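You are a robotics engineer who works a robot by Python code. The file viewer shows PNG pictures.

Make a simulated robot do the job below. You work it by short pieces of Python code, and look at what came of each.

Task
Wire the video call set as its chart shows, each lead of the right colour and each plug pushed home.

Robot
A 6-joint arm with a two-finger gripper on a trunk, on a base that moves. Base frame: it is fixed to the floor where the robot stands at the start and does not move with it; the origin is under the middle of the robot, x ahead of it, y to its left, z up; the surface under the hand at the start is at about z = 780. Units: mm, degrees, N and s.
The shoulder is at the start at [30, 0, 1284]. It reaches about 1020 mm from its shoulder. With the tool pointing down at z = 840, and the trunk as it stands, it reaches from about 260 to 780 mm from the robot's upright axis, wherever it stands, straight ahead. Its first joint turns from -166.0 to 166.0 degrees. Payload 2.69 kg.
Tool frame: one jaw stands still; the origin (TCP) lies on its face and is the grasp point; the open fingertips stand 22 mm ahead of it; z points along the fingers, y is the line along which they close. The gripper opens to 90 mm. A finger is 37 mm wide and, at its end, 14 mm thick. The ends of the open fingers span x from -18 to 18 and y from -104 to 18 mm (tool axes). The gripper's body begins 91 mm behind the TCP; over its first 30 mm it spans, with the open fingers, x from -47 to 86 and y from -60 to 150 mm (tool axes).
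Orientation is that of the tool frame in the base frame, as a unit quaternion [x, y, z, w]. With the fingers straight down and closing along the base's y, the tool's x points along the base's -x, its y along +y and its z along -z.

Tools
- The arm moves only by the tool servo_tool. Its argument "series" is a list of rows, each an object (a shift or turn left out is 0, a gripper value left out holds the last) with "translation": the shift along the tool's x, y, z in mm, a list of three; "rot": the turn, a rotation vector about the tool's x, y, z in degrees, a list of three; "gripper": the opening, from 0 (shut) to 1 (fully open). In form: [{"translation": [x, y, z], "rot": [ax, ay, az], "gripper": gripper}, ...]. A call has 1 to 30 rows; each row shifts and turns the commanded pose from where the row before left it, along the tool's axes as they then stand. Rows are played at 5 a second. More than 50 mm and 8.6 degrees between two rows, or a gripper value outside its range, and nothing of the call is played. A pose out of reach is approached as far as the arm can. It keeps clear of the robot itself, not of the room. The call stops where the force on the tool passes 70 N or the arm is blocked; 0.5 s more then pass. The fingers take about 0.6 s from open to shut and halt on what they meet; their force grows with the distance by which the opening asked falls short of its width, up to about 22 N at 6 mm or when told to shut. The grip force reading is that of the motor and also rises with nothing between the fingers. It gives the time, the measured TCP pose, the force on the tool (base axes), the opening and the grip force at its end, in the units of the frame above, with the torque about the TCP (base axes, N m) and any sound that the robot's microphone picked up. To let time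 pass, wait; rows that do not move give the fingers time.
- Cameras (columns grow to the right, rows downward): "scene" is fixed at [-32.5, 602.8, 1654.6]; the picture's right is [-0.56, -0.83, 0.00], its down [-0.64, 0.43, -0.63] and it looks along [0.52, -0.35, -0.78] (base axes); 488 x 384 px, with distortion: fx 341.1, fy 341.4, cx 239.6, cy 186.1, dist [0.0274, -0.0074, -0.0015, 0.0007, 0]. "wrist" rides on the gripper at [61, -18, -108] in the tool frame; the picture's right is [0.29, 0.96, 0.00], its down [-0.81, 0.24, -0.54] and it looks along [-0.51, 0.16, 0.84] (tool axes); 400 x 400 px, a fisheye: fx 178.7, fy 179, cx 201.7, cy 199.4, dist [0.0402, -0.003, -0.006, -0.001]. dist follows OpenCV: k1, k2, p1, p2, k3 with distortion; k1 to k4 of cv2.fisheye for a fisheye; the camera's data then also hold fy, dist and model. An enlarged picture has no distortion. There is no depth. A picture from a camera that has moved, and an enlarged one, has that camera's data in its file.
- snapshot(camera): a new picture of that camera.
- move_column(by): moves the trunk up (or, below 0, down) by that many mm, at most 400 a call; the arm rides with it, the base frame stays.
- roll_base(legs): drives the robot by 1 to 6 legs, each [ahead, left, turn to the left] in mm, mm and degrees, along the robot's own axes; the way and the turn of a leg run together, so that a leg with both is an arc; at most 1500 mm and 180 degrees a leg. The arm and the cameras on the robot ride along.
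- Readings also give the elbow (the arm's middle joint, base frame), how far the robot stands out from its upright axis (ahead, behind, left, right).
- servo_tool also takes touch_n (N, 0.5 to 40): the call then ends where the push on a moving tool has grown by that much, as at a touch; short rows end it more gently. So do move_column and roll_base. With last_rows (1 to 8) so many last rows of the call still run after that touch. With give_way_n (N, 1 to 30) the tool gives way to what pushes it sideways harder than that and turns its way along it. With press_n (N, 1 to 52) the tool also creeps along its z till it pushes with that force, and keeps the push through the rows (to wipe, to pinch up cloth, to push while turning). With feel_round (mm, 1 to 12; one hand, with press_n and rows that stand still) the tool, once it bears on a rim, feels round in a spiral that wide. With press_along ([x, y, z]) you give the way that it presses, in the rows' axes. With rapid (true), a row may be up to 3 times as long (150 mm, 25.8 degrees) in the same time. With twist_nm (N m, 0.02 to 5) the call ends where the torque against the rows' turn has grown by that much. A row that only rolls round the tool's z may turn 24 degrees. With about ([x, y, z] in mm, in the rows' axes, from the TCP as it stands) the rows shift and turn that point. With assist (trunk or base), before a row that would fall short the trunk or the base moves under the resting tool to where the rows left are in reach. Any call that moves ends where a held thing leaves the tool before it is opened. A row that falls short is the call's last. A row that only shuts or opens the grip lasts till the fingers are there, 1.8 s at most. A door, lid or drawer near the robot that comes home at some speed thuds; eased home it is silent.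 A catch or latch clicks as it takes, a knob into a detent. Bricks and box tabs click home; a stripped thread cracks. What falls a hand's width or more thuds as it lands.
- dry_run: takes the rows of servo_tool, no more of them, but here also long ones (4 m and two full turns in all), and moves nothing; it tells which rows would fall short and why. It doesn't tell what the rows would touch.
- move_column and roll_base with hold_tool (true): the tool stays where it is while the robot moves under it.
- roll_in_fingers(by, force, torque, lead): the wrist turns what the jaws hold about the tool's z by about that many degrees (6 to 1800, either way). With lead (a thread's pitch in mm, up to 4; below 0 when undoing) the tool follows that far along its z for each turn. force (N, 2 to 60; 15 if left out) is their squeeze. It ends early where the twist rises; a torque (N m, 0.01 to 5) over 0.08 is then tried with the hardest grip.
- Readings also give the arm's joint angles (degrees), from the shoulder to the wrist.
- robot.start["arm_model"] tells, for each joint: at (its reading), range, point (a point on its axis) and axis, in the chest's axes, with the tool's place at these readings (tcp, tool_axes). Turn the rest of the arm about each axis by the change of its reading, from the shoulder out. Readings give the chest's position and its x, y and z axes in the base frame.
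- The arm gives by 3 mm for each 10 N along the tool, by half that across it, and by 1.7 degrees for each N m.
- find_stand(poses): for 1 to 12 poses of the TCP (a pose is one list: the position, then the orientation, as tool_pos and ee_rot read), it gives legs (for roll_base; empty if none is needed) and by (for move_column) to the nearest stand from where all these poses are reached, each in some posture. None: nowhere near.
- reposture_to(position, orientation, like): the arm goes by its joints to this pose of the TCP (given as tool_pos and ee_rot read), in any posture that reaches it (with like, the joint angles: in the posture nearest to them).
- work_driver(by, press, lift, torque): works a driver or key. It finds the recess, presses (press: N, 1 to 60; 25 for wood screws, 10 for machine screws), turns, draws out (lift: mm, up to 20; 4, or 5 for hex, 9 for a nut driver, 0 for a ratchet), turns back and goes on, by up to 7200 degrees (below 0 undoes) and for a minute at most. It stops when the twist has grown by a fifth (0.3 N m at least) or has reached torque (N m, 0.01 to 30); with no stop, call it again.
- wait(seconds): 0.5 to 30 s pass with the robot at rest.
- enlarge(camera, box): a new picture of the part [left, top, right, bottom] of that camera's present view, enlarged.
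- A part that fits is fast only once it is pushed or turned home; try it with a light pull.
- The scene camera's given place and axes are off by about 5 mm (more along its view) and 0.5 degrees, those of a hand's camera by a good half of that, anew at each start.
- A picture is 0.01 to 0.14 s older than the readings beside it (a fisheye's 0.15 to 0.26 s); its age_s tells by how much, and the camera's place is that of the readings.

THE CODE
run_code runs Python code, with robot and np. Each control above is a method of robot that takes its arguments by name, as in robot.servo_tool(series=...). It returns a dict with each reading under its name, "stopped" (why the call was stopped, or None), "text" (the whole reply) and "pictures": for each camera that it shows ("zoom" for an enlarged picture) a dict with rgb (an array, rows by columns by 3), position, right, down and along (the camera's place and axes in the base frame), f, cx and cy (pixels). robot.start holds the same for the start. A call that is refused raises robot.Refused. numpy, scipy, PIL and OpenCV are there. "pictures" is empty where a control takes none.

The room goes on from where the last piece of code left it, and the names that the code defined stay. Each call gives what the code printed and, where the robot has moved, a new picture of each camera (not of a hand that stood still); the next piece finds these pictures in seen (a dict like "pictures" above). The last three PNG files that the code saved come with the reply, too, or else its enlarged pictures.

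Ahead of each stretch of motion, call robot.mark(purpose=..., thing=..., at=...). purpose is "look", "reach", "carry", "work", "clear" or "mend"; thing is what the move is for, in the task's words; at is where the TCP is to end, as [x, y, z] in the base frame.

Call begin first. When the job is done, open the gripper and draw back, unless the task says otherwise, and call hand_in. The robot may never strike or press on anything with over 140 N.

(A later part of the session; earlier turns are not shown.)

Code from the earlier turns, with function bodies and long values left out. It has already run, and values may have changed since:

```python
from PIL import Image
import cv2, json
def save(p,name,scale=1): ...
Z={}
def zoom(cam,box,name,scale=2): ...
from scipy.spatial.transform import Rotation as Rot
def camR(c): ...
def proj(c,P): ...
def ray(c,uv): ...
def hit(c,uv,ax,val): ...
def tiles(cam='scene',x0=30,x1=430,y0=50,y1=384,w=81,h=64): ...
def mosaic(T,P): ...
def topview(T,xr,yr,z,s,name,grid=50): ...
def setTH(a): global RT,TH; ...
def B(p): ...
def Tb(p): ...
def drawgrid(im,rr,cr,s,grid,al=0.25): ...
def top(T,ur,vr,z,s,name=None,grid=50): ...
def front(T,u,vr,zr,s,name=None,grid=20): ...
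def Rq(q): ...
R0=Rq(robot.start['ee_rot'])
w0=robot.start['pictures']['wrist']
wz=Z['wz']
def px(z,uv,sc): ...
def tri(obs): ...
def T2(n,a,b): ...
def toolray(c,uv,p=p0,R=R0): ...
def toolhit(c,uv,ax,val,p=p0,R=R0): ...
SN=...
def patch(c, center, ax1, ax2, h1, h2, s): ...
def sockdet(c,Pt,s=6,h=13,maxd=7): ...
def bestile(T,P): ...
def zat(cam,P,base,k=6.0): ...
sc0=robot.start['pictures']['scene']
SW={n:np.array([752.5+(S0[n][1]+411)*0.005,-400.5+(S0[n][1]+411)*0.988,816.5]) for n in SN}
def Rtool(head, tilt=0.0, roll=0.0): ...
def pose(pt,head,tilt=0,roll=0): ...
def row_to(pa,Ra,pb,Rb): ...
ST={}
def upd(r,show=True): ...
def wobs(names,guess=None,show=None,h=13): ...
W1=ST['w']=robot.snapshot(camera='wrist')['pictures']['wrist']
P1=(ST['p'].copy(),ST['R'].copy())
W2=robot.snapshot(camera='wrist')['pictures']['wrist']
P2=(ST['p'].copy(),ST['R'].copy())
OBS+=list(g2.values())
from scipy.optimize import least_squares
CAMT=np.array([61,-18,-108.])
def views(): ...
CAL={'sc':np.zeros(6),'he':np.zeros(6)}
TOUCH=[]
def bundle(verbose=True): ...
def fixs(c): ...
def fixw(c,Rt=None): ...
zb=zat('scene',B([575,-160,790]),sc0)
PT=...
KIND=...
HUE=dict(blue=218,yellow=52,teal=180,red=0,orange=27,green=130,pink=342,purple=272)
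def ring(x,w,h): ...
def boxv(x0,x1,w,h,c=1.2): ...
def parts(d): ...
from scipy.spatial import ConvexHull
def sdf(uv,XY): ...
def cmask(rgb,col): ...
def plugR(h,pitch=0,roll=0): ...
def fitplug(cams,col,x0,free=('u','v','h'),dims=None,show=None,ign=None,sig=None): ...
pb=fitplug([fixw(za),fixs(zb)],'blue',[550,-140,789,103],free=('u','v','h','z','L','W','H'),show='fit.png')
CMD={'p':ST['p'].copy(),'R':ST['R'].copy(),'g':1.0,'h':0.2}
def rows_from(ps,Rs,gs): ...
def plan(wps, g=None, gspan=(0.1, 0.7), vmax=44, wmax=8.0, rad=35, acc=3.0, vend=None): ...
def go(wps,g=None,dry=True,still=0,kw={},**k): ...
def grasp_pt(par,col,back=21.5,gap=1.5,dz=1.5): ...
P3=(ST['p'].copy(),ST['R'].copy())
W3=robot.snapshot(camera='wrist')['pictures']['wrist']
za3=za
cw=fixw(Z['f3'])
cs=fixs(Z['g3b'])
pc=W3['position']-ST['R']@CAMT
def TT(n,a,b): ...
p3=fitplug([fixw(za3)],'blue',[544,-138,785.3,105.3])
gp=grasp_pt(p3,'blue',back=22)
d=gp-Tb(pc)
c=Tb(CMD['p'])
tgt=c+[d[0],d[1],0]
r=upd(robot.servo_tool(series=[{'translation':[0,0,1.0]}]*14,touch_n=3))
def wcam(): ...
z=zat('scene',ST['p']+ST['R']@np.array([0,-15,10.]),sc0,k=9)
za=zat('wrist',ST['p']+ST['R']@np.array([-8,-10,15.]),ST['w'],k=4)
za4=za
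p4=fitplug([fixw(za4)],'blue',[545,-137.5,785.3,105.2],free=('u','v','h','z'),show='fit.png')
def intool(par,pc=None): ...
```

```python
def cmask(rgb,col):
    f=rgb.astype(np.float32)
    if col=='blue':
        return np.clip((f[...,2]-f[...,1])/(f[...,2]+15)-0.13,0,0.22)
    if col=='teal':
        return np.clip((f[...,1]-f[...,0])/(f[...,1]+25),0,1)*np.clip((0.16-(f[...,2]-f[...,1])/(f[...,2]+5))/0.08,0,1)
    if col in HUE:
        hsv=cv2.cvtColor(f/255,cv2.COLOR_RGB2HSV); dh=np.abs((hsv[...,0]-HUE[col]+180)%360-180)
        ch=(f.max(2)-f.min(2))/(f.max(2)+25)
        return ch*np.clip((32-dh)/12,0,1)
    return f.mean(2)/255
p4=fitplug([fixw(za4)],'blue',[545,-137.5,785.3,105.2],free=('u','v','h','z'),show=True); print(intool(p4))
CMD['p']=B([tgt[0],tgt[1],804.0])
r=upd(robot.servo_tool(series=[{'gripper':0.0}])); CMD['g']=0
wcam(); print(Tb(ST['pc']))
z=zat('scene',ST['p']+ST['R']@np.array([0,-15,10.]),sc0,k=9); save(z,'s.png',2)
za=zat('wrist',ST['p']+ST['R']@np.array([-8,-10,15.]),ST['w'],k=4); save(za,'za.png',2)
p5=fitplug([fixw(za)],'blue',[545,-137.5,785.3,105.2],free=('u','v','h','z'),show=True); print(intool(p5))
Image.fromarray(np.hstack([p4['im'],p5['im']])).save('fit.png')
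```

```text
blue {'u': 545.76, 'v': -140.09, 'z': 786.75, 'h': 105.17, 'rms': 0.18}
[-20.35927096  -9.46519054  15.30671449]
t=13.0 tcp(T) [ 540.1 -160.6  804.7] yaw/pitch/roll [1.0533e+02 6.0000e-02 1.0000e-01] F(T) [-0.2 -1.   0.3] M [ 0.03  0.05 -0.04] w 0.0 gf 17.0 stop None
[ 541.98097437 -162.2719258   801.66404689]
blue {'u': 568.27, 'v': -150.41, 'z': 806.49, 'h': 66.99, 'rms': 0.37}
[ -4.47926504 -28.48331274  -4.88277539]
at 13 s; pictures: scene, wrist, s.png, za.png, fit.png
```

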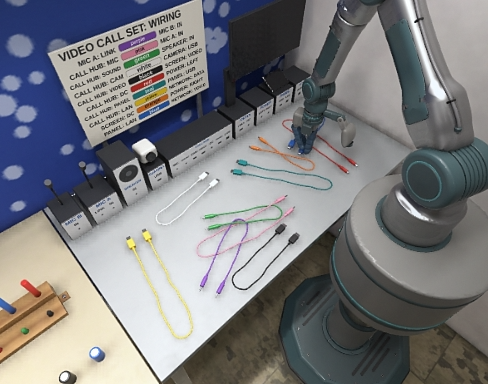

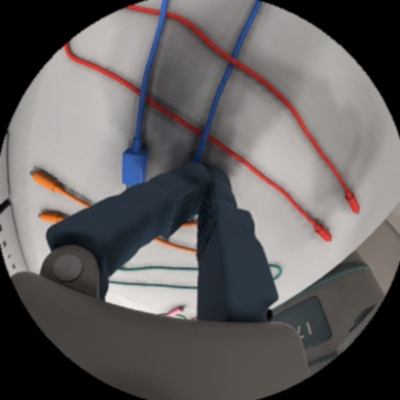

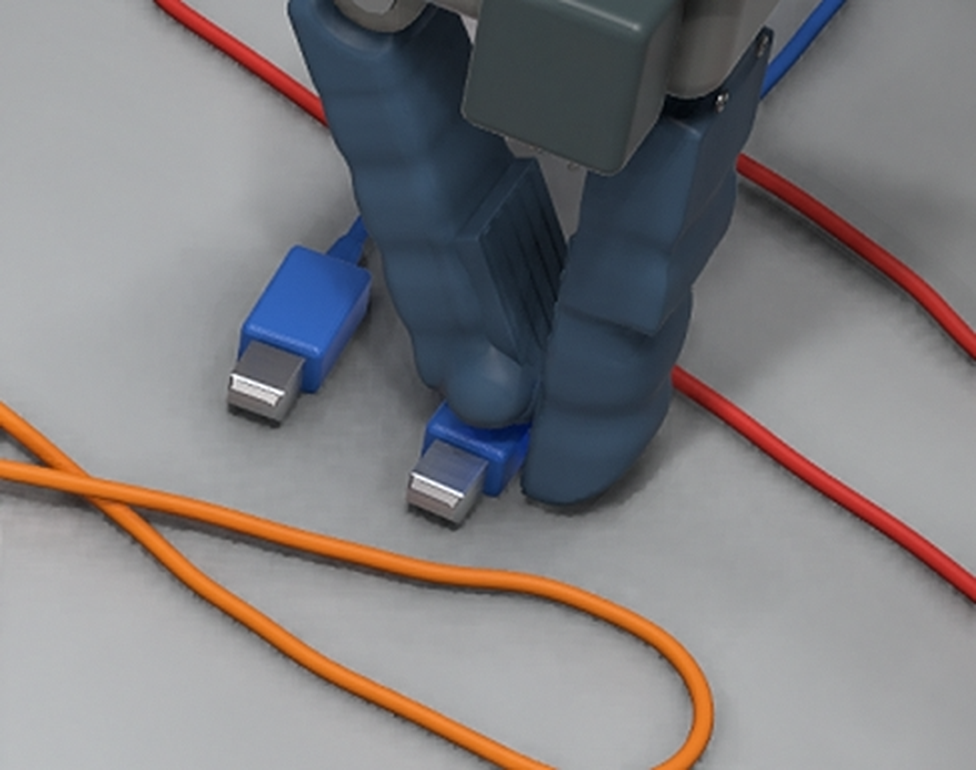

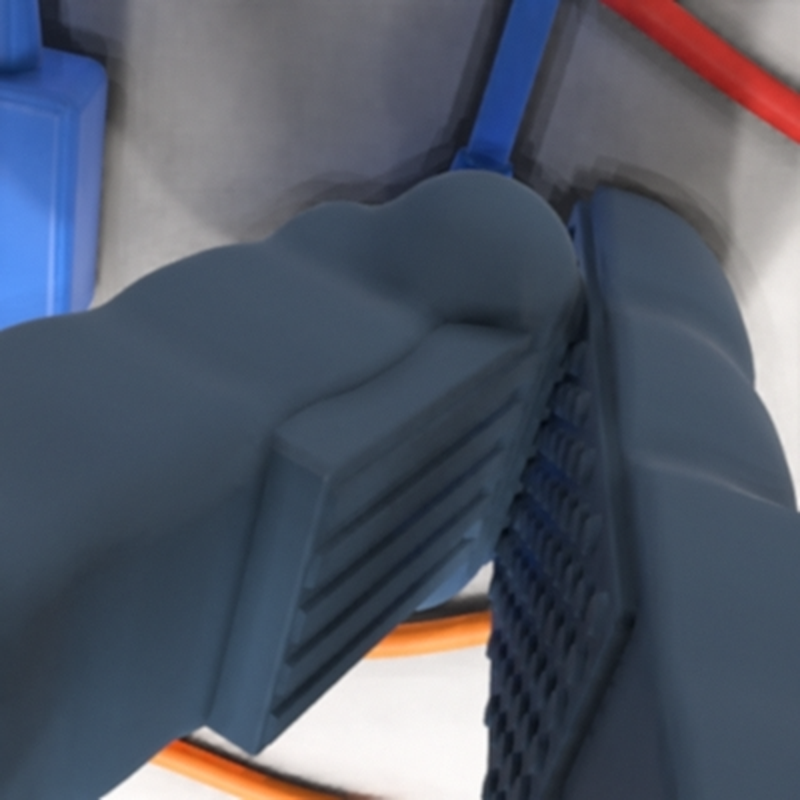

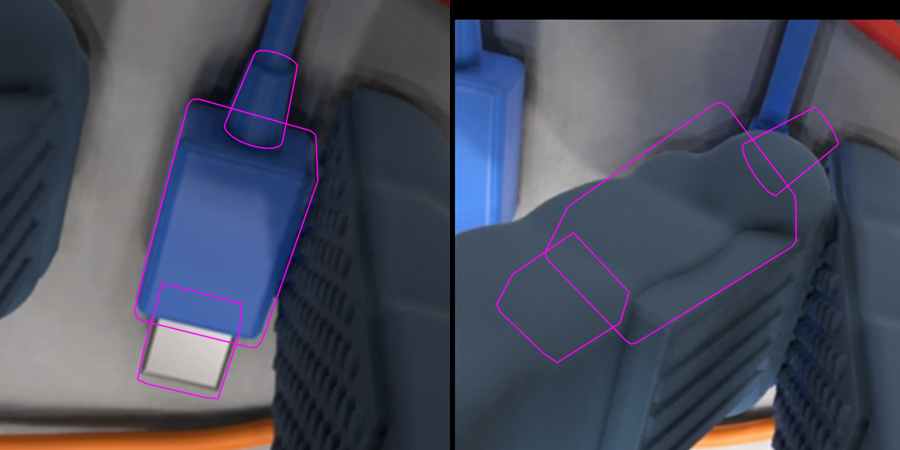

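```python
zs5=z; za5=za; P5=(ST['pc'].copy(),ST['R'].copy())
cs=fixs(zs5); cw=fixw(za5); pc=ST['pc']
print('px/mm scene',cs['f']/np.linalg.norm(pc-cs['position']),'wrist f',cw['f'])
def TT(n,a,b,sa=2,sb=2):
    P,e=tri([(cs,px(0,a,sa)),(cw,px(0,b,sb))]); print(n,np.round(ST['R'].T@(P-pc),1),e)
TT('pad top -x',(478,238),(257,752)); TT('pad top +x',(535,160),(327,478)); TT('pad top back -x',(457,240),(207,726))
for x in (-8,-10,-12): print('bulb scene',np.round(toolhit(cs,px(0,(487,386),2),0,x,pc,ST['R']),1))
for x in (8,10,12): print('bulb wrist',np.round(toolhit(cw,px(0,(475,272),2),0,x,pc,ST['R']),1))
for x in (-14,-16,-18.5): print('fix tip scene',np.round(toolhit(cs,px(0,(526,495),2),0,x,pc,ST['R']),1))
for x in (14,16,18.5): print('fix tip wrist',np.round(toolhit(cw,px(0,(597,186),2),0,x,pc,ST['R']),1))
print('plug front lower right corner',Tb(hit(cs,px(0,(497,496),2),2,777.5)), np.round(toolhit(cs,px(0,(497,496),2),2,24,pc,ST['R']),1))
zs6=zat('scene',ST['p']+ST['R']@np.array([0,-15,5.]),sc0,k=14); save(zs6,'s.png',2.5)
zw=robot.enlarge(camera='wrist',box=[90,130,250,290])['pictures']['zoom']; Z['f5']=zw; save(zw,'f5.png',2.5)
pu0=fitplug([fixs(zb)],'blue',[597,-134,784.5,105]); 
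```

```text
px/mm scene 2.4523464443517535 wrist f 671.4
pad top -x [-15.2 -18.4 -35.2] [array([1.5, 0.6]), array([-4.1,  0.1])]
pad top +x [ 10.6 -18.6 -35.4] [array([1.2, 0.4]), array([-3.8, -0. ])]
pad top back -x [-15.8 -22.4 -33.2] [array([1.3, 0.5]), array([-3.6,  0.1])]
bulb scene [ -8.  -13.9   8.1]
bulb scene [-10.  -13.2   6.1]
bulb scene [-12.  -12.6   4.1]
bulb wrist [ 8.  -8.6  7.5]
bulb wrist [10.  -9.   3.2]
bulb wrist [12.  -9.5 -1.2]
fix tip scene [-14.    0.4  26.2]
fix tip scene [-16.    1.   24.1]
fix tip scene [-18.5   1.8  21.6]
fix tip wrist [14.   2.3 22.6]
fix tip wrist [16.   1.3 17.1]
fix tip wrist [18.5  0.1 10.1]
plug front lower right corner [ 540.4999982  -142.67768787  777.5       ] [-19.4  -3.8  24. ]
blue {'u': 594.33, 'v': -132.64, 'h': 108.72, 'rms': 0.1}
at 13 s; pictures: s.png, f5.png
```

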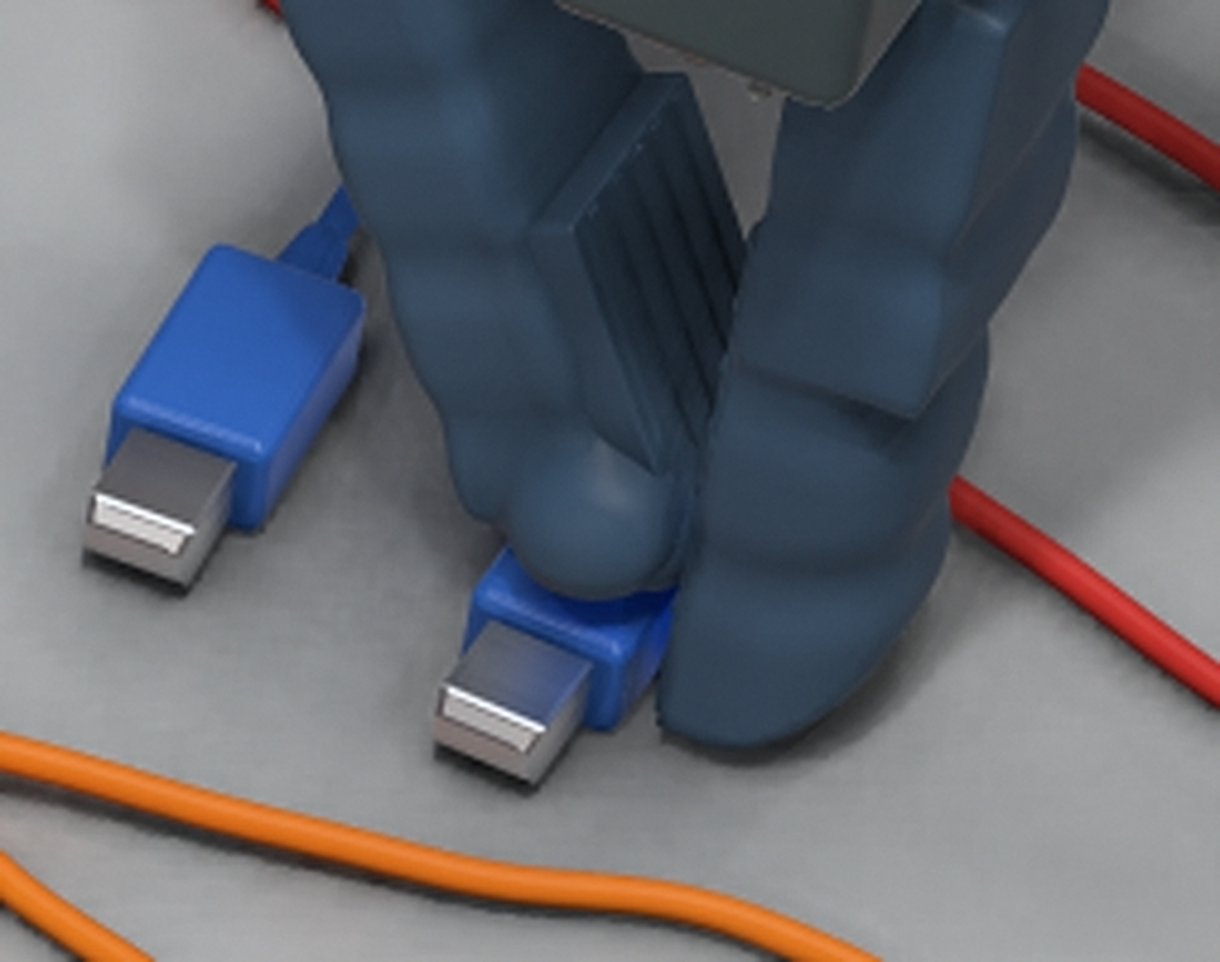

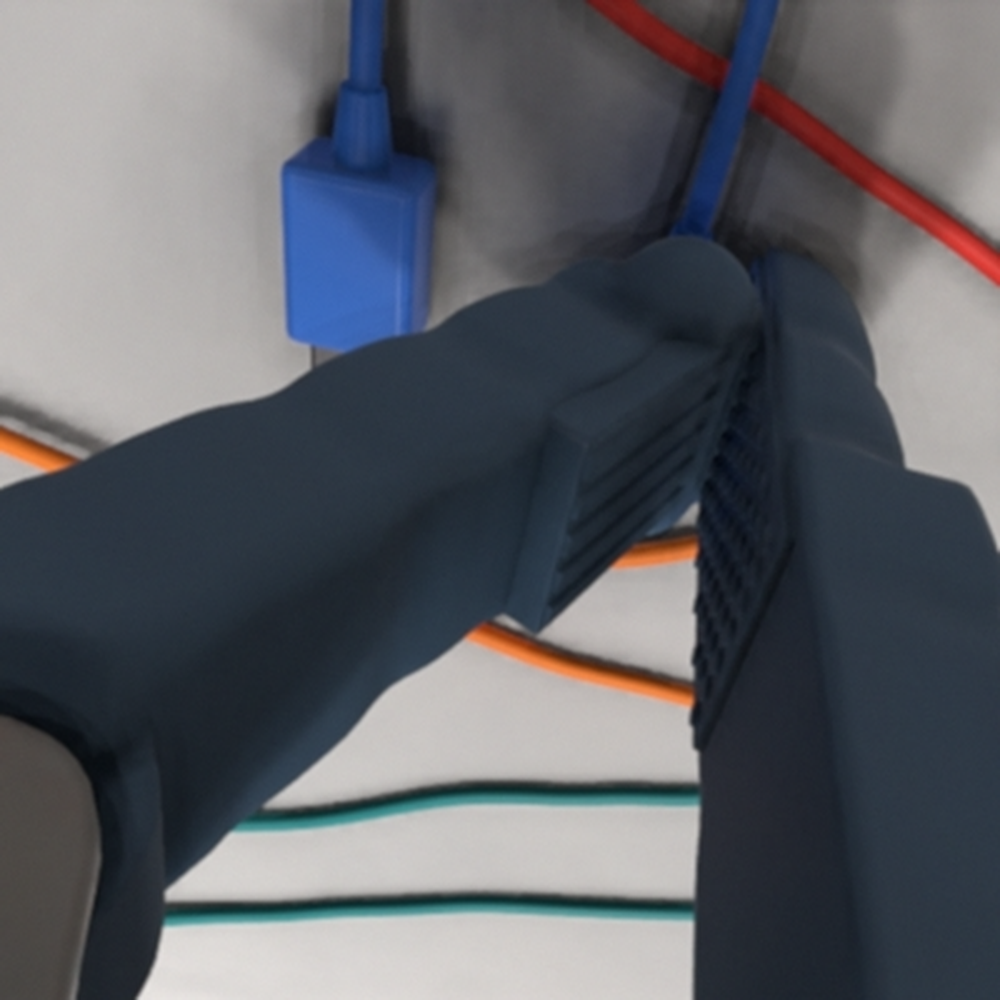

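```python
robot.mark(purpose='mend',thing='blue lead, first plug: grip it lower',at=[float(x) for x in B([540.5,-161,800])])
r=upd(robot.servo_tool(series=[{'gripper':24/90}])); CMD['g']=24/90
r=upd(robot.servo_tool(series=[{'translation':[0,0,0.8]}]*14,touch_n=5)); print(r['stopped'])
wcam(); print(Tb(ST['pc']))
z=zat('scene',ST['p']+ST['R']@np.array([0,-15,5.]),sc0,k=12); save(z,'s.png',2)
za=zat('wrist',ST['p']+ST['R']@np.array([-8,-10,15.]),ST['w'],k=4); save(za,'za.png',2)
```

```text
t=14.0 tcp(T) [ 539.5 -161.3  804.8] yaw/pitch/roll [1.0533e+02 3.0000e-02 2.5000e-01] F(T) [-0.3 -0.3  1.4] M [ 0.03 -0.04 -0.02] w 24.0 gf 0.1 stop None
t=15.4 tcp(T) [ 539.2 -161.6  804.4] yaw/pitch/roll [1.0533e+02 6.0000e-02 1.0000e-01] F(T) [0.5 1.  1.1] M [-0.   -0.02  0.  ] w 24.0 gf 0.0 stop stopped in row 5: the force on the tool changed by as much as was asked; the commanded pose now lies on the row's line, as far along as the tool got
stopped in row 5: the force on the tool changed by as much as was asked; the commanded pose now lies on the row's line, as far along as the tool got
[ 540.95462606 -161.70924547  803.96404689]
at 15 s; pictures: scene, wrist, s.png, za.png
```

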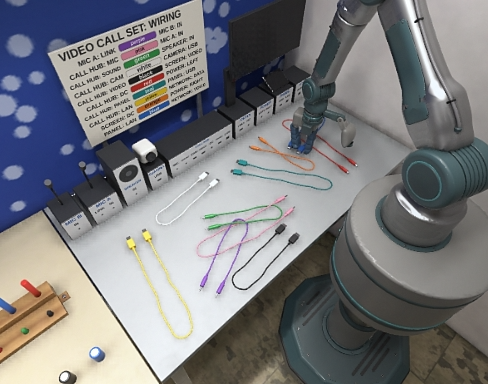

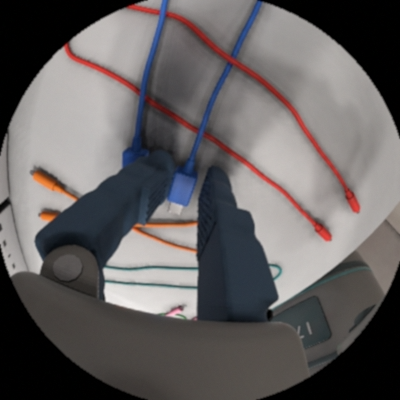

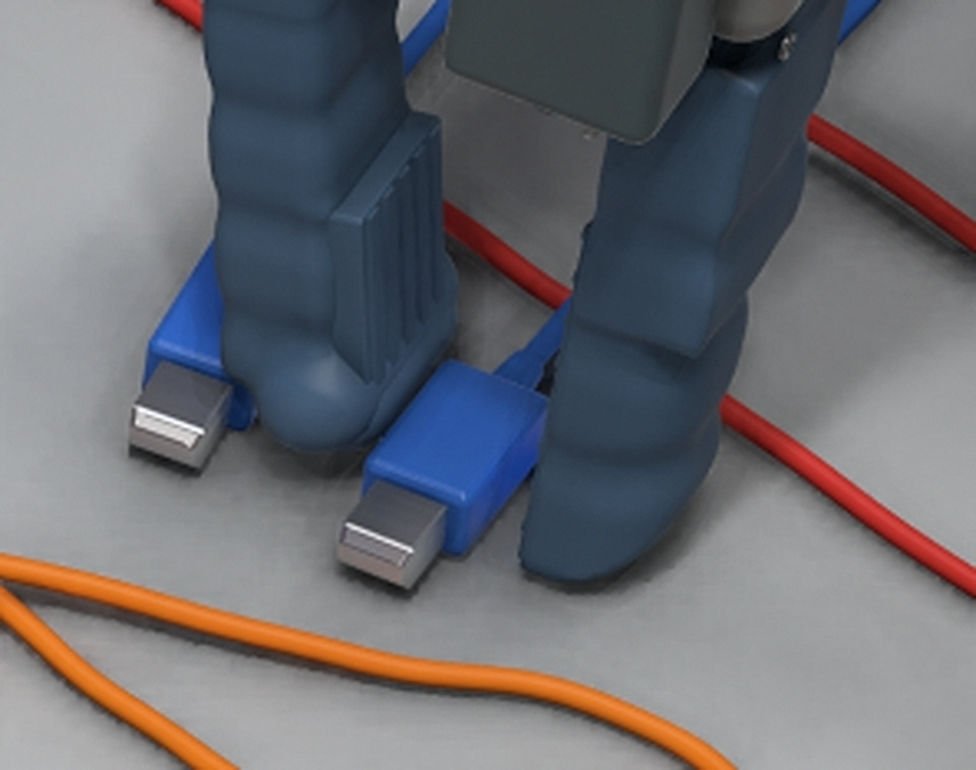

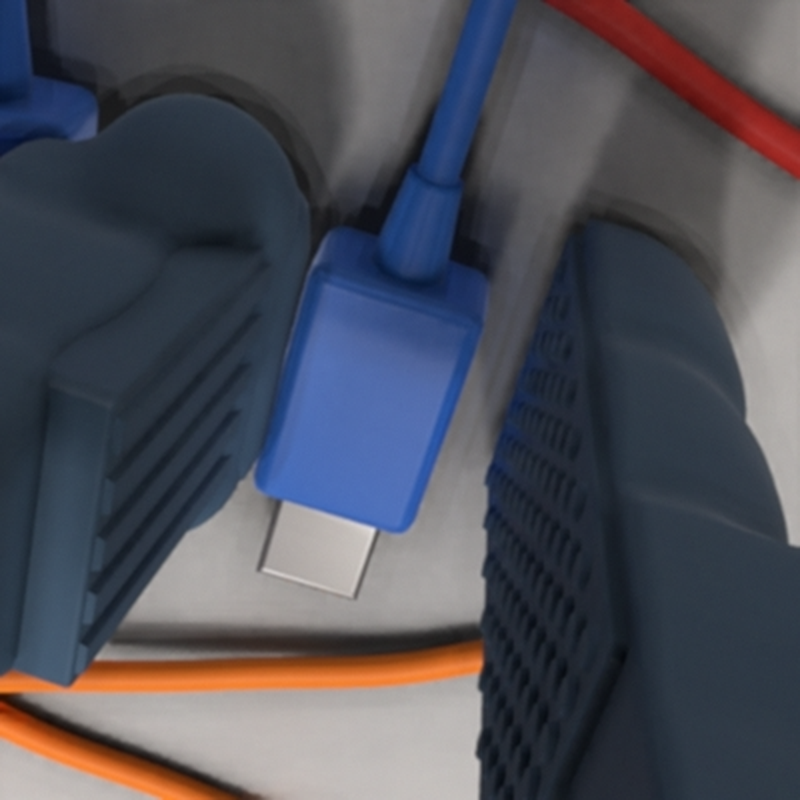

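```python
za6=za; zs7=z; P6=(ST['pc'].copy(),ST['R'].copy())
# nominal camera axes in tool frame from fisheye data at the time of each zoom
RCT=np.mean([camR(w0)@R0,camR(W1)@P1[1],camR(W2)@P2[1],camR(W3)@P3[1],camR(ST['w'])@ST['R']],0)
u_,s_,vt_=np.linalg.svd(RCT); RCT=u_@vt_; print(np.round(RCT,4))
def incam(z,Rt):
    c=dict(z); c['position']=CAMT+CAL['he'][:3]; Rs=Rot.from_rotvec(CAL['he'][3:],degrees=True).as_matrix()
    for k in ('right','down','along'): c[k]=Rs@Rt.T@np.asarray(z[k])
    return c
C30=incam(Z['f3'],P3[1]); C30b=incam(za3,P3[1]); C0=incam(za5,P5[1]); C24=incam(za6,P6[1]); C90=incam(wz,R0); C90f=incam(w0,R0)
pads={30:[(C30,(407,357),2.5,1),(C30,(388,550),2.5,-1)],0:[(C0,(327,478),2,1),(C0,(257,752),2,-1)],24:[(C24,(113,403),2,1),(C24,(75,682),2,-1)],90:[(C90f,(205,532),2.5,-1)]}
sil={30:(C30b,2.5,[(65,295),(100,281),(140,278),(185,287),(230,318),(262,365)]),0:(C0,2,[(400,197),(435,175),(475,169),(520,181),(555,210),(575,245)]),24:(C24,2,[(110,122),(150,100),(190,94),(235,105),(275,140),(297,180)]),90:(C90f,2.5,[(150,360),(162,349),(177,347),(195,355),(207,374)])}
ops=[0,24,30,90]
def rotx(p,piv,a):
    c,s=np.cos(a),np.sin(a); d=p[1:]-piv
    return np.r_[p[0],piv[0]+c*d[0]-s*d[1],piv[1]+s*d[0]+c*d[1]]
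def res(x):
    piv=x[:2]; pad=x[2:5]; bl=x[5:8]; r=x[8]; an=dict(zip(ops,np.r_[0,x[9:12]])); dc=np.array([x[12],x[13],0]); out=[]
    for o in ops:
        for c,uv,s,sg in pads[o]:
            P=rotx(pad*[sg,1,1],piv,an[o])-dc; d=ray(c,px(0,uv,s)); out+=list(np.cross(d,P-c['position'])/0.2)
        c,s,pts=sil[o]; P=rotx(bl,piv,an[o])
        for uv in pts: out.append((np.linalg.norm(np.cross(ray(c,px(0,uv,s)),P-dc-c['position']))-r)/0.25)
        out.append((-P[1]-r-o)/(1.0 if o<50 else 6))
    out+=[(bl[0]+r-18.3)/1.0,x[12]/2.5,x[13]/1.0]
    return np.array(out)
s=least_squares(res,[-42,-86,13,-18,-35,10,-8.6,3,8.6,.25,.3,.9,0,0]); x=s.x
print('piv',x[:2].round(1),'pad',x[2:5].round(1),'bulb',x[5:8].round(1),'r',x[8].round(2),'ang',np.degrees(x[9:12]).round(1),'dcam',x[12:].round(1),'cost',2*s.cost)
for o,a in zip(ops,np.r_[0,x[9:12]]): print(o,rotx(x[5:8],x[:2],a).round(1))
FG=x.copy()
p6=fitplug([fixw(za6)],'blue',[550,-137.5,785.3,105.2],free=('u','v','h','z'),show='fit.png'); print(intool(p6))
```

```text
[[ 2.882e-01  9.576e-01  2.000e-04]
 [-8.087e-01  2.435e-01 -5.355e-01]
 [-5.128e-01  1.542e-01  8.445e-01]]
piv [-44.6 -87.8] pad [ 11.8 -17.5 -40.9] bulb [ 8.4 -9.  -1.9] r 9.39 ang [15.8 19.7 55.9] dcam [-2.9  0.6] cost 29.32913582889872
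0 [ 8.4 -9.  -1.9]
24 [  8.4 -33.8   4.6]
30 [  8.4 -40.    5.1]
90 [  8.4 -95.7 -10.1]
blue {'u': 550.59, 'v': -137.35, 'z': 788.27, 'h': 102.93, 'rms': 0.09}
[-20.95932902 -15.75653674  15.64380727]
at 15 s; pictures: fit.png
```

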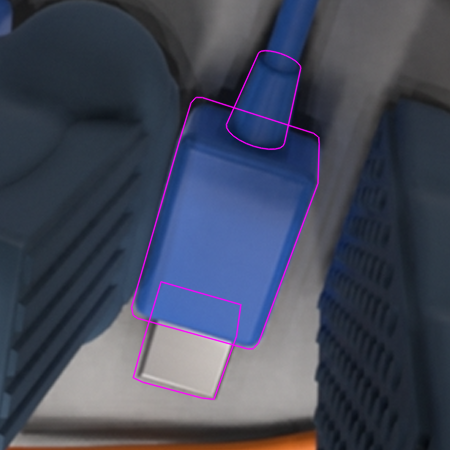

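```python
cs=fixs(Z['g3b']); pc3=W3['position']-P3[1]@CAMT
b=toolhit(cs,px(0,(430,440),2.5),0,-8.4,pc3,P3[1]); off=np.array([-8.4,-39.5,5.5])-b; print('bulb seen',b.round(1))
for uv in [(372,450),(360,425),(345,413),(339,398),(343,370),(340,320),(343,265),(342,215),(347,160),(345,100),(345,30)]:
    print(uv,(toolhit(cs,px(0,uv,2.5),0,-8.4,pc3,P3[1])+off).round(1))
C=C30; 
for uv in [(365,183),(340,183),(318,200),(305,216),(270,225),(235,250),(212,275),(160,290),(120,315),(90,342),(30,375)]:
    o=C['position']+[-2.9,0.6,0]; d=ray(C,px(0,uv,2.5)); print(uv,[(o+d*(x-o[0])/d[0]).round(1)[1:] for x in (12,14)])
print('plug sizes')
W2f=lambda P: fixw(zat('wrist',P,ST['w']))
ims=[]
SC={}
for col,x0 in [('teal',[643,100,783,32]),('teal',[662,55,783,28]),('white',[697,170,783,-84]),('black',[375,132,783,-87]),('orange',[696,-85,783,0]),('red',[380,-185,783,178]),('green',[558,291,783,60]),('purple',[392,433,783,115]),('yellow',[648,500,785,-8])]:
    z=fixs(zat('scene',B(x0[:3]),sc0)); x0[2]=777.3+PT[KIND[col]]['H']/2
    p=fitplug([z],col,x0,free=('u','v','h','L','W')+(() if PT[KIND[col]]['rnd'] else ('H',)),show=True); ims.append(p['im'][50:400,50:400])
ims.append(np.zeros_like(ims[0]))
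Image.fromarray(np.vstack([np.hstack(ims[:5]),np.hstack(ims[5:])])).save('fit.png')
```

```text
bulb seen [ -8.4 -45.1  15.8]
(372, 450) [ -8.4 -48.7  12.1]
(360, 425) [ -8.4 -51.4   8. ]
(345, 413) [ -8.4 -54.2   6.8]
(339, 398) [ -8.4 -55.5   4.2]
(343, 370) [ -8.4 -55.6  -1.7]
(340, 320) [ -8.4 -57.4 -11.4]
(343, 265) [ -8.4 -58.3 -22.4]
(342, 215) [ -8.4 -59.7 -32. ]
(347, 160) [ -8.4 -60.2 -42.8]
(345, 100) [ -8.4 -62.  -54. ]
(345, 30) [ -8.4 -63.7 -67. ]
(365, 183) [array([-50.8,   2.1]), array([-49.4,  -2.7])]
(340, 183) [array([-53.1,  -0. ]), array([-51.6,  -4.7])]
(318, 200) [array([-53.3,  -6.4]), array([-51.9, -10.8])]
(305, 216) [array([-52.9, -11.4]), array([-51.5, -15.6])]
(270, 225) [array([-54.9, -15.7]), array([-53.4, -19.7])]
(235, 250) [array([-55.3, -23. ]), array([-53.8, -26.7])]
(212, 275) [array([-54.9, -28.9]), array([-53.3, -32.3])]
(160, 290) [array([-57.1, -33.7]), array([-55.5, -36.9])]
(120, 315) [array([-57.6, -39. ]), array([-56., -42.])]
(90, 342) [array([-57.4, -43.8]), array([-55.7, -46.6])]
(30, 375) [array([-58.4, -49.5]), array([-56.7, -52.1])]
plug sizes
teal {'u': 642.34, 'v': 98.6, 'h': 34.37, 'L': 27.15, 'W': 17.86, 'H': 9.72, 'rms': 0.05}
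teal {'u': 662.45, 'v': 54.3, 'h': 26.89, 'L': 27.22, 'W': 17.2, 'H': 10.41, 'rms': 0.05}
white {'u': 699.36, 'v': 173.61, 'h': -81.87, 'L': 27.36, 'W': 17.52, 'H': 2.64, 'rms': 0.12}
black {'u': 376.8, 'v': 137.26, 'h': -85.47, 'L': 26.96, 'W': 17.83, 'H': 12.05, 'rms': 0.11}
orange {'u': 696.99, 'v': -82.89, 'h': -0.6, 'L': 27.74, 'W': 10.94, 'rms': 0.06}
red {'u': 379.21, 'v': -183.25, 'h': 175.91, 'L': 27.2, 'W': 10.73, 'rms': 0.06}
green {'u': 562.74, 'v': 289.09, 'h': 59.53, 'L': 28.07, 'W': 10.66, 'rms': 0.09}
purple {'u': 396.8, 'v': 433.46, 'h': 116.58, 'L': 27.44, 'W': 10.74, 'rms': 0.05}
yellow {'u': 649.96, 'v': 500.82, 'h': -10.52, 'L': 34.6, 'W': 18.56, 'H': 2.4, 'rms': 0.06}
at 15 s; pictures: fit.png
```

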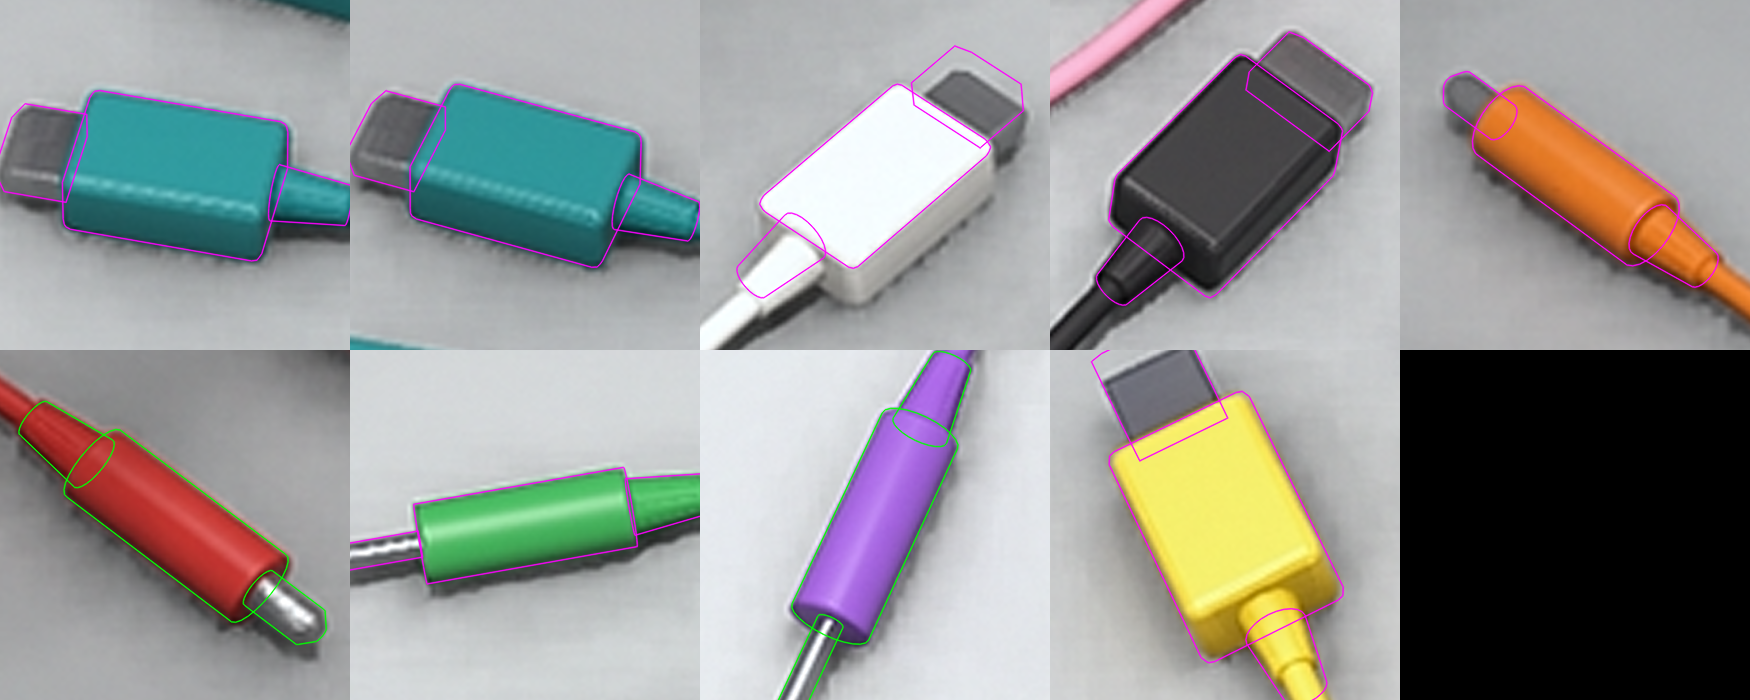

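```python
PT['lan'].update(L=27.7,W=17.7,H=14,tl=12); PT['usb'].update(L=27.7,W=18,H=10.5); PT['hdmi'].update(L=27.7,W=20,H=10.5); PT['dc'].update(L=27.7,W=11.3,H=11.3); PT['jack'].update(L=27.7,W=11,H=11)
ZT=782.3
LM={}   # extra landmarks: name -> (initial table point, height over table)
def pcen(par,col): return B([par['u'],par['v'],par['z']])+plugR(par['h'])@np.array([-PT[KIND[col]]['L']/2,0,0])
def addobs(kind,name,raw,cfix,P,tp=None,tR=None):
    d=ray(raw,proj(cfix,P)); OBS.append((kind,name,np.array(raw['position']),d,tp,tR))
zaW2=None
def bundle(verbose=True):
    V=views(); keys=list(V); nS=len(SN); ln=list(LM); nL=len(ln)
    sobs=[o for o in OBS if o[0]=='scene']
    def unpack(x): return x[:6],x[6:12],x[12:16],x[16:16+nS],x[16+nS:16+nS+2*nL].reshape(-1,2),x[16+nS+2*nL:].reshape(-1,6)
    def socks(pl,vs,lm):
        S={n:B([pl[0]+pl[1]*v/1000,v,pl[2]]) for n,v in zip(SN,vs)}
        for n,q in zip(ln,lm): S[n]=B([q[0],q[1],pl[3]+LM[n][1]])
        return S
    def rr(os,o,Rc,S,sig):
        P=np.array([S[q[1]] for q in os]); d=np.array([q[3] for q in os])@Rc.T
        e=P-o; D=np.linalg.norm(e,axis=1,keepdims=True); fl=np.array([[0.3 if q[1] in LM else 0.08] for q in os])
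        return (np.cross(d,e)/np.hypot(fl,sig*D)).ravel()
    def res(x):
        sc,he,pl,vs,lm,dv=unpack(x); S=socks(pl,vs,lm); out=[sc[:3]/np.array([5,5,6]),sc[3:]/0.5,he[:3]/2.5,he[3:]/0.3,(dv[:,:3]/0.7).ravel(),(dv[:,3:]/0.1).ravel()]
        out.append([(he[0]+3.0)/1.5,(he[1]+1.7)/0.8,(pl[3]-ZT)/0.7,(pl[2]-pl[3]-SH[0])/SH[1]])
        out.append(rr(sobs,sobs[0][2]+sc[:3],Rot.from_rotvec(sc[3:],degrees=True).as_matrix(),S,0.00012))
        for k,dd in zip(keys,dv):
            o=V[k][0]; Rt=o[5]; Rc=Rot.from_rotvec(dd[3:],degrees=True).as_matrix()@Rot.from_rotvec(Rt@he[3:],degrees=True).as_matrix()
            out.append(rr(V[k],0.5*(o[2]+o[4]+Rt@CAMT)+Rt@he[:3]+dd[:3],Rc,S,0.0004))
        for n,ax,val,sg in TOUCH: out.append([(Tb(S[n])[ax]-val)/sg])
        return np.concatenate(out)
    x0=np.concatenate([CAL['sc'],CAL['he'],[757,3,815,ZT],[SW[n][1] for n in SN],np.array([LM[n][0][:2] for n in ln]).ravel(),np.zeros(6*len(keys))])
    s=least_squares(res,x0,loss='soft_l1',f_scale=2.0)
    sc,he,pl,vs,lm,dv=unpack(s.x); sd=np.sqrt(np.diag(np.linalg.inv(s.jac.T@s.jac)))
    CAL.update(sc=sc,he=he,pl=pl,dv=dict(zip(keys,dv)))
    for n,P in socks(pl,vs,lm).items():
        if n in SN: SW[n]=Tb(P)
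    if verbose:
        print('cost',round(2*s.cost,1),'n',len(s.fun)); print('scene',np.round(sc,2),'+-',np.round(sd[:6],2)); print('hand',np.round(he,2),'+-',np.round(sd[6:12],2)); print('plane',np.round(pl,2),'+-',np.round(sd[12:16],2))
        print('v',np.round(vs,1),'+-',np.round(sd[16:16+nS].mean(),2)); print(np.round(dv[-6:],2))
SH=[32.8,1.0]
# blue plug as a landmark: scene and the close wrist view
c=fixs(zb); p=fitplug([c],'blue',[547.5,-139.6,784.3,105.5]); addobs('scene','blue1',zb,c,pcen(p,'blue'))
c=fixw(za3,P3[1]); p=fitplug([c],'blue',[545,-137.5,785.3,105.2]); addobs('wrist','blue1',za3,c,pcen(p,'blue'),P3[0],P3[1])
LM['blue1']=(Tb(pcen(p,'blue')),7.0)
bundle()
```

```text
blue {'u': 547.17, 'v': -139.06, 'h': 106.53, 'rms': 0.12}
blue {'u': 544.9, 'v': -137.39, 'h': 105.53, 'rms': 0.07}
cost 18.4 n 232
scene [-0.58  2.8   0.19  0.06 -0.06 -0.13] +- [4.09 3.18 5.14 0.17 0.27 0.2 ]
hand [-1.22 -2.07 -0.54 -0.14  0.13  0.01] +- [1.1  0.62 1.61 0.09 0.18 0.22]
plane [755.69   6.   814.77 782.26] +- [1.8  4.43 1.08 0.68]
v [ 585.7  513.8  476.6  397.7  312.4  243.2  206.1  169.   131.9   94.9
   57.7   20.9  -44.7  -81.9 -149.8 -186.7 -254.6 -291.6 -364.4 -401.4] +- 1.68
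[[ 0.15 -0.18 -0.31 -0.02  0.02  0.01]
 [ 0.12  0.26 -0.28  0.04  0.01  0.02]
 [-0.57 -0.27  0.71  0.02 -0.01 -0.02]
 [ 0.27  0.14 -0.02  0.01 -0.02 -0.01]]
at 15 s; pictures: none, as the robot has not moved
```

```python
PHI=dict(lan=13.5,usb=16,hdmi=14.5,dc=22,jack=23)
def geom(col,phi=None):
    d=PT[KIND[col]]; f=np.radians(PHI[KIND[col]] if phi is None else phi); th=22*np.cos(f)-1.5*np.sin(f)
    if d['rnd']: r=d['W']/2; n=((r-th)*np.sin(f)+r)/np.cos(f)
    else: n=d['W']/2-0.35+(d['H']-0.35-th)*np.tan(f)
    return n,th   # TCP left of the plug's axis, TCP above the table
def grasp_pt(par,col,back=22,gap=1.3,phi=None):
    h=np.radians(par['h']); e=np.array([np.cos(h),np.sin(h),0]); nn=np.array([-np.sin(h),np.cos(h),0]); n,th=geom(col,phi)
    return np.array([par['u'],par['v'],ZT+th])-e*back+nn*(n+gap)
def sfit(col,x0,show=True):
    raw=zat('scene',B([x0[0],x0[1],788])-plugR(x0[2])@np.array([10,0,0]),sc0); c=fixs(raw)
    p=fitplug([c],col,[x0[0],x0[1],ZT+PT[KIND[col]]['H']/2,x0[2]],show=show); p['raw']=raw; p['c']=c; return p
def bestpose():
    w=wcam(); return 0.5*(ST['pc']+ST['p'])
def wfix(z,pe):
    c=fixw(z); c['position']=pe+ST['R']@(CAMT+CAL['he'][:3]); return c
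def wfit(col,p,pe,show=True,free=('u','v','h'),k=4):
    raw=zat('wrist',pcen(p,col),ST['w'],k=k); c=wfix(raw,pe)
    q=fitplug([c],col,[p['u'],p['v'],p['z'],p['h']],show=show,free=free); q['raw']=raw; q['c']=c; return q
def log():
    print('  cmd',Tb(CMD['p']).round(1),'read',Tb(ST['p']).round(1),'cam',Tb(ST['pc']).round(1))
col='teal'; ps=sfit(col,[660,53,27]); gp=grasp_pt(ps,col); print(gp,geom(col))
CMD['p']=B([tgt[0],tgt[1],804.3]); c=Tb(CMD['p'])
robot.mark(purpose='reach',thing='teal lead, first plug',at=[float(x) for x in B(gp)])
r=go([(c+[0,0,55],CMD['h']),(gp+[-10,-15,60],ps['h']+5,0,-15),(gp+[0,0,30],ps['h'],0,-16)],g=22.5/90,gspan=(0.3,0.7))
pe=bestpose(); log()
pw=wfit(col,ps,pe); 
z=zat('scene',ST['p']+ST['R']@np.array([0,-15,15.]),sc0,k=9); save(z,'s.png',2)
Image.fromarray(np.hstack([ps['im'],pw['im']])).save('fit.png')
```

```text
teal {'u': 660.15, 'v': 53.93, 'h': 26.33, 'rms': 0.1}
[637.3606751   50.36709395 803.03430128] (np.float64(5.615000447362844), np.float64(20.734301276917517))
t=19.3 tcp(T) [636.   49.9 831. ] yaw/pitch/roll [26.43  0.24 16.  ] F(T) [0.4 1.3 0.4] M [0.   0.02 0.  ] w 23.0 gf 0.1 stop None
  cmd [637.4  50.4 833. ] read [636.   49.9 831. ] cam [638.   49.  830.1]
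teal {'u': 659.03, 'v': 58.56, 'h': 45.04, 'rms': 0.45}
at 19 s; pictures: scene, wrist, s.png, fit.png
```

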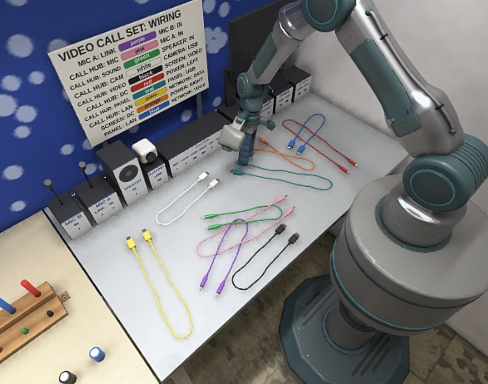

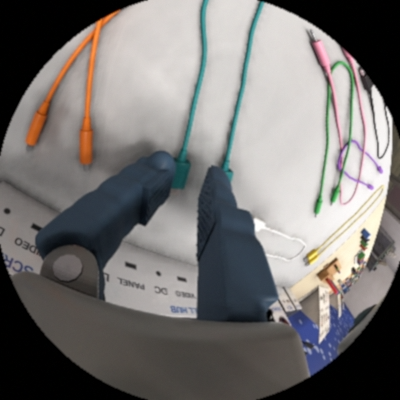

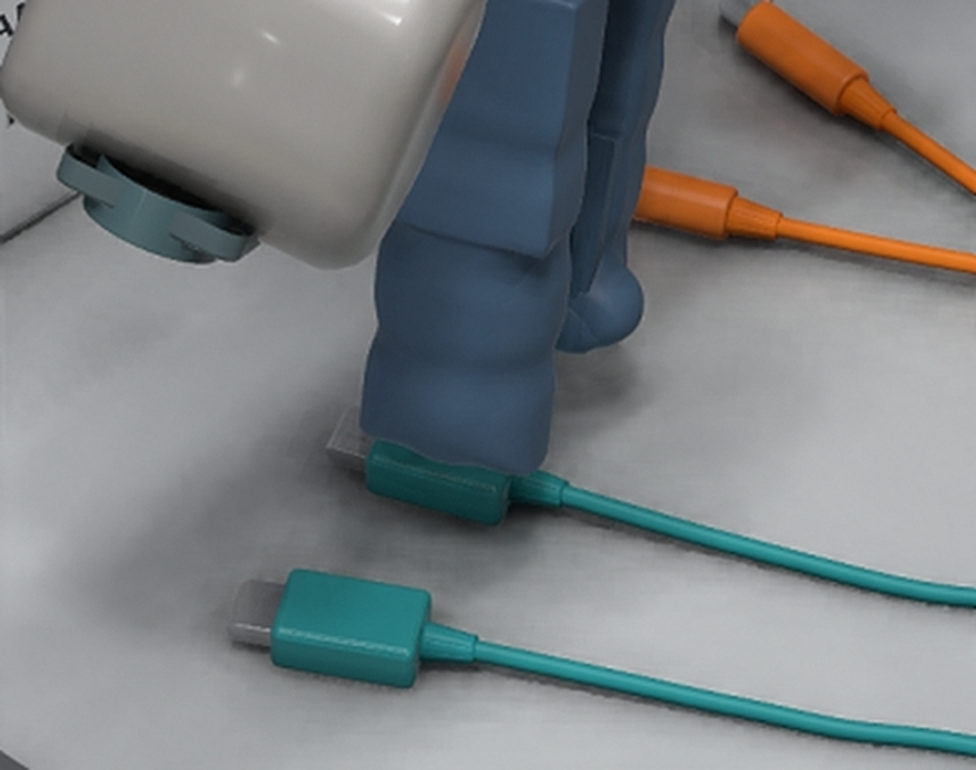

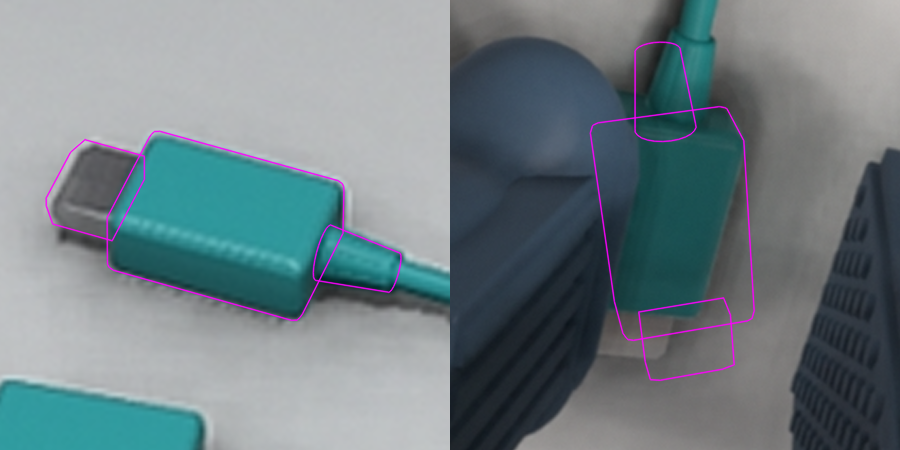

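```python
def fmask(rgb):
    f=cv2.GaussianBlur(rgb.astype(np.float32),(0,0),1.0); R_,G_,B_=f[...,0],f[...,1],f[...,2]
    m=((B_-R_)/(B_+8)>0.14)&((B_-G_)/(B_+8)>0.04)&((B_-G_)/(B_+8)<0.29)&(G_>R_+1)
    m=cv2.morphologyEx(m.astype(np.uint8),cv2.MORPH_OPEN,np.ones((7,7),np.uint8))
    m=cv2.morphologyEx(m,cv2.MORPH_CLOSE,np.ones((9,9),np.uint8))
    return cv2.dilate(m,np.ones((7,7),np.uint8))>0
import inspect
def fitplug(cams,col,x0,free=('u','v','h'),dims=None,show=None,ign=None,roll=0,blurs=(1.5,0.6,0.3),quiet=False):
    d=dict(PT[KIND[col]]); d.update(dims or {})
    par=dict(u=x0[0],v=x0[1],z=x0[2],h=x0[3],pitch=0,roll=roll,L=d['L'],W=d['W'],H=d['H'])
    if len(x0)>4: par['pitch']=x0[4]
    def model(par):
        dd=dict(d); dd.update(L=par['L'],W=par['W'],H=par['H'])
        R=plugR(par['h'],par['pitch'],par['roll']); o=B([par['u'],par['v'],par['z']])
        return [p@R.T+o for p in parts(dd)]
    for blur in blurs:
        data=[]; ps=model(par)
        for ci,c in enumerate(cams):
            sc_=c['f']/np.linalg.norm(ps[0].mean(0)-c['position']); H_,W_=c['rgb'].shape[:2]
            st=max(1,int(sc_/2.5)); uv=proj(c,ps[0])
            m=(7 if blur>1 else 3)*sc_
            X,Y=np.meshgrid(np.arange(max(0,int(uv[:,0].min()-m)),min(W_,int(uv[:,0].max()+m)),st),np.arange(max(0,int(uv[:,1].min()-m)),min(H_,int(uv[:,1].max()+m)),st))
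            XY=np.stack([X.ravel(),Y.ravel()],1)
            ok=np.ones((H_,W_),bool) if ign is None or ign[ci] is None else ~ign[ci]
            XY=XY[ok[XY[:,1],XY[:,0]]]
            s0=sdf(uv,XY); M=cmask(c['rgb'],col); mv=M[XY[:,1],XY[:,0]]
            if col in HUE:
                lv=np.percentile(mv[s0<0],70); M=np.clip((M/lv-0.25)/0.5,0,1)
            elif col=='black':
                lo=np.percentile(mv[s0<0],50); hi=np.percentile(mv[s0>0],60); M=np.clip(((hi-M)/(hi-lo)-0.45)/0.4,0,1)
            else:
                hi=np.percentile(mv[s0<0],75); lo=np.percentile(mv[s0>0],60); M=np.clip(((M-lo)/(hi-lo)-0.25)/0.5,0,1)
            okf=ok.astype(np.float32)
            M=cv2.GaussianBlur(M.astype(np.float32)*okf,(0,0),blur*sc_)/(cv2.GaussianBlur(okf,(0,0),blur*sc_)+1e-4)
            keep=s0<m
            if blur<1: keep&=(sdf(proj(c,ps[3]),XY)>0.6*sc_)|(np.dot(c['position']-ps[3].mean(0),ps[3].mean(0)-ps[0].mean(0))<0)
            XY=XY[keep]; data.append((c,XY.astype(float),M[XY[:,1],XY[:,0]],blur*sc_*0.6+0.3))
        fr=[k for k in free if blur<1 or k in 'uvh']
        def res(x):
            p=dict(par); p.update(zip(fr,x)); ps=model(p); out=[]
            for c,XY,M,s in data:
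                sd=np.minimum.reduce([sdf(proj(c,q),XY) for q in ps[:3]])
                out.append(1/(1+np.exp(np.clip(sd/s,-30,30)))-M)
            return np.concatenate(out)
        s=least_squares(res,[par[k] for k in fr],loss='soft_l1',f_scale=0.3,x_scale=1.0,max_nfev=25)
        par.update(zip(fr,s.x))
    par['rms']=float(np.sqrt(np.mean(s.fun**2)))
    if show: par['im']=overlay(cams,model(par),col)
    if not quiet: print(col,{k:round(float(v),2) for k,v in par.items() if k in free or k=='rms'})
    return par
def overlay(cams,ps,col):
    ims=[]
    for c in cams:
        cen=proj(c,ps[0].mean(0)); sc_=c['f']/np.linalg.norm(ps[0].mean(0)-c['position']); k=7.5/sc_
        A=np.array([[k,0,225-k*cen[0]],[0,k,225-k*cen[1]]]); im=cv2.warpAffine(np.ascontiguousarray(c['rgb']).astype(np.uint8),A,(450,450),flags=cv2.INTER_CUBIC)
        for q in (ps[0],ps[1],ps[3]):
            uv=proj(c,q); uv=uv[ConvexHull(uv).vertices]@A[:,:2].T+A[:,2]
            cv2.polylines(im,[np.round(uv*16).astype(np.int32)],True,(255,0,255) if col not in('pink','purple','red') else (0,255,0),1,cv2.LINE_AA,4)
        ims.append(im)
    return np.hstack(ims)
def wfit(col,p,pe,show=True,free=('u','v','h'),k=4,**kw):
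    raw=zat('wrist',pcen(p,col),ST['w'],k=k); c=wfix(raw,pe)
    q=fitplug([c],col,[p['u'],p['v'],p['z'],p['h']],show=show,free=free,ign=[fmask(c['rgb'])],**kw); q['raw']=raw; q['c']=c; return q
pw=wfit(col,ps,pe)
Image.fromarray(np.hstack([ps['im'],pw['im']])).save('fit.png')
g4=wobs(SN[6:16],show='sock.png')
```

```text
teal {'u': 661.68, 'v': 50.23, 'h': 26.02, 'rms': 0.11}
H_VIDEO [756.5 133.2 813.3] [15.7  5.8]
H_DC [756.3  96.  813.4] [6.8 6.7]
H_PANEL [756.   58.9 813.4] [13.5  5.8]
H_LAN [755.8  22.1 810.6] [ 5.  10.2]
at 19 s; pictures: fit.png, sock.png
```

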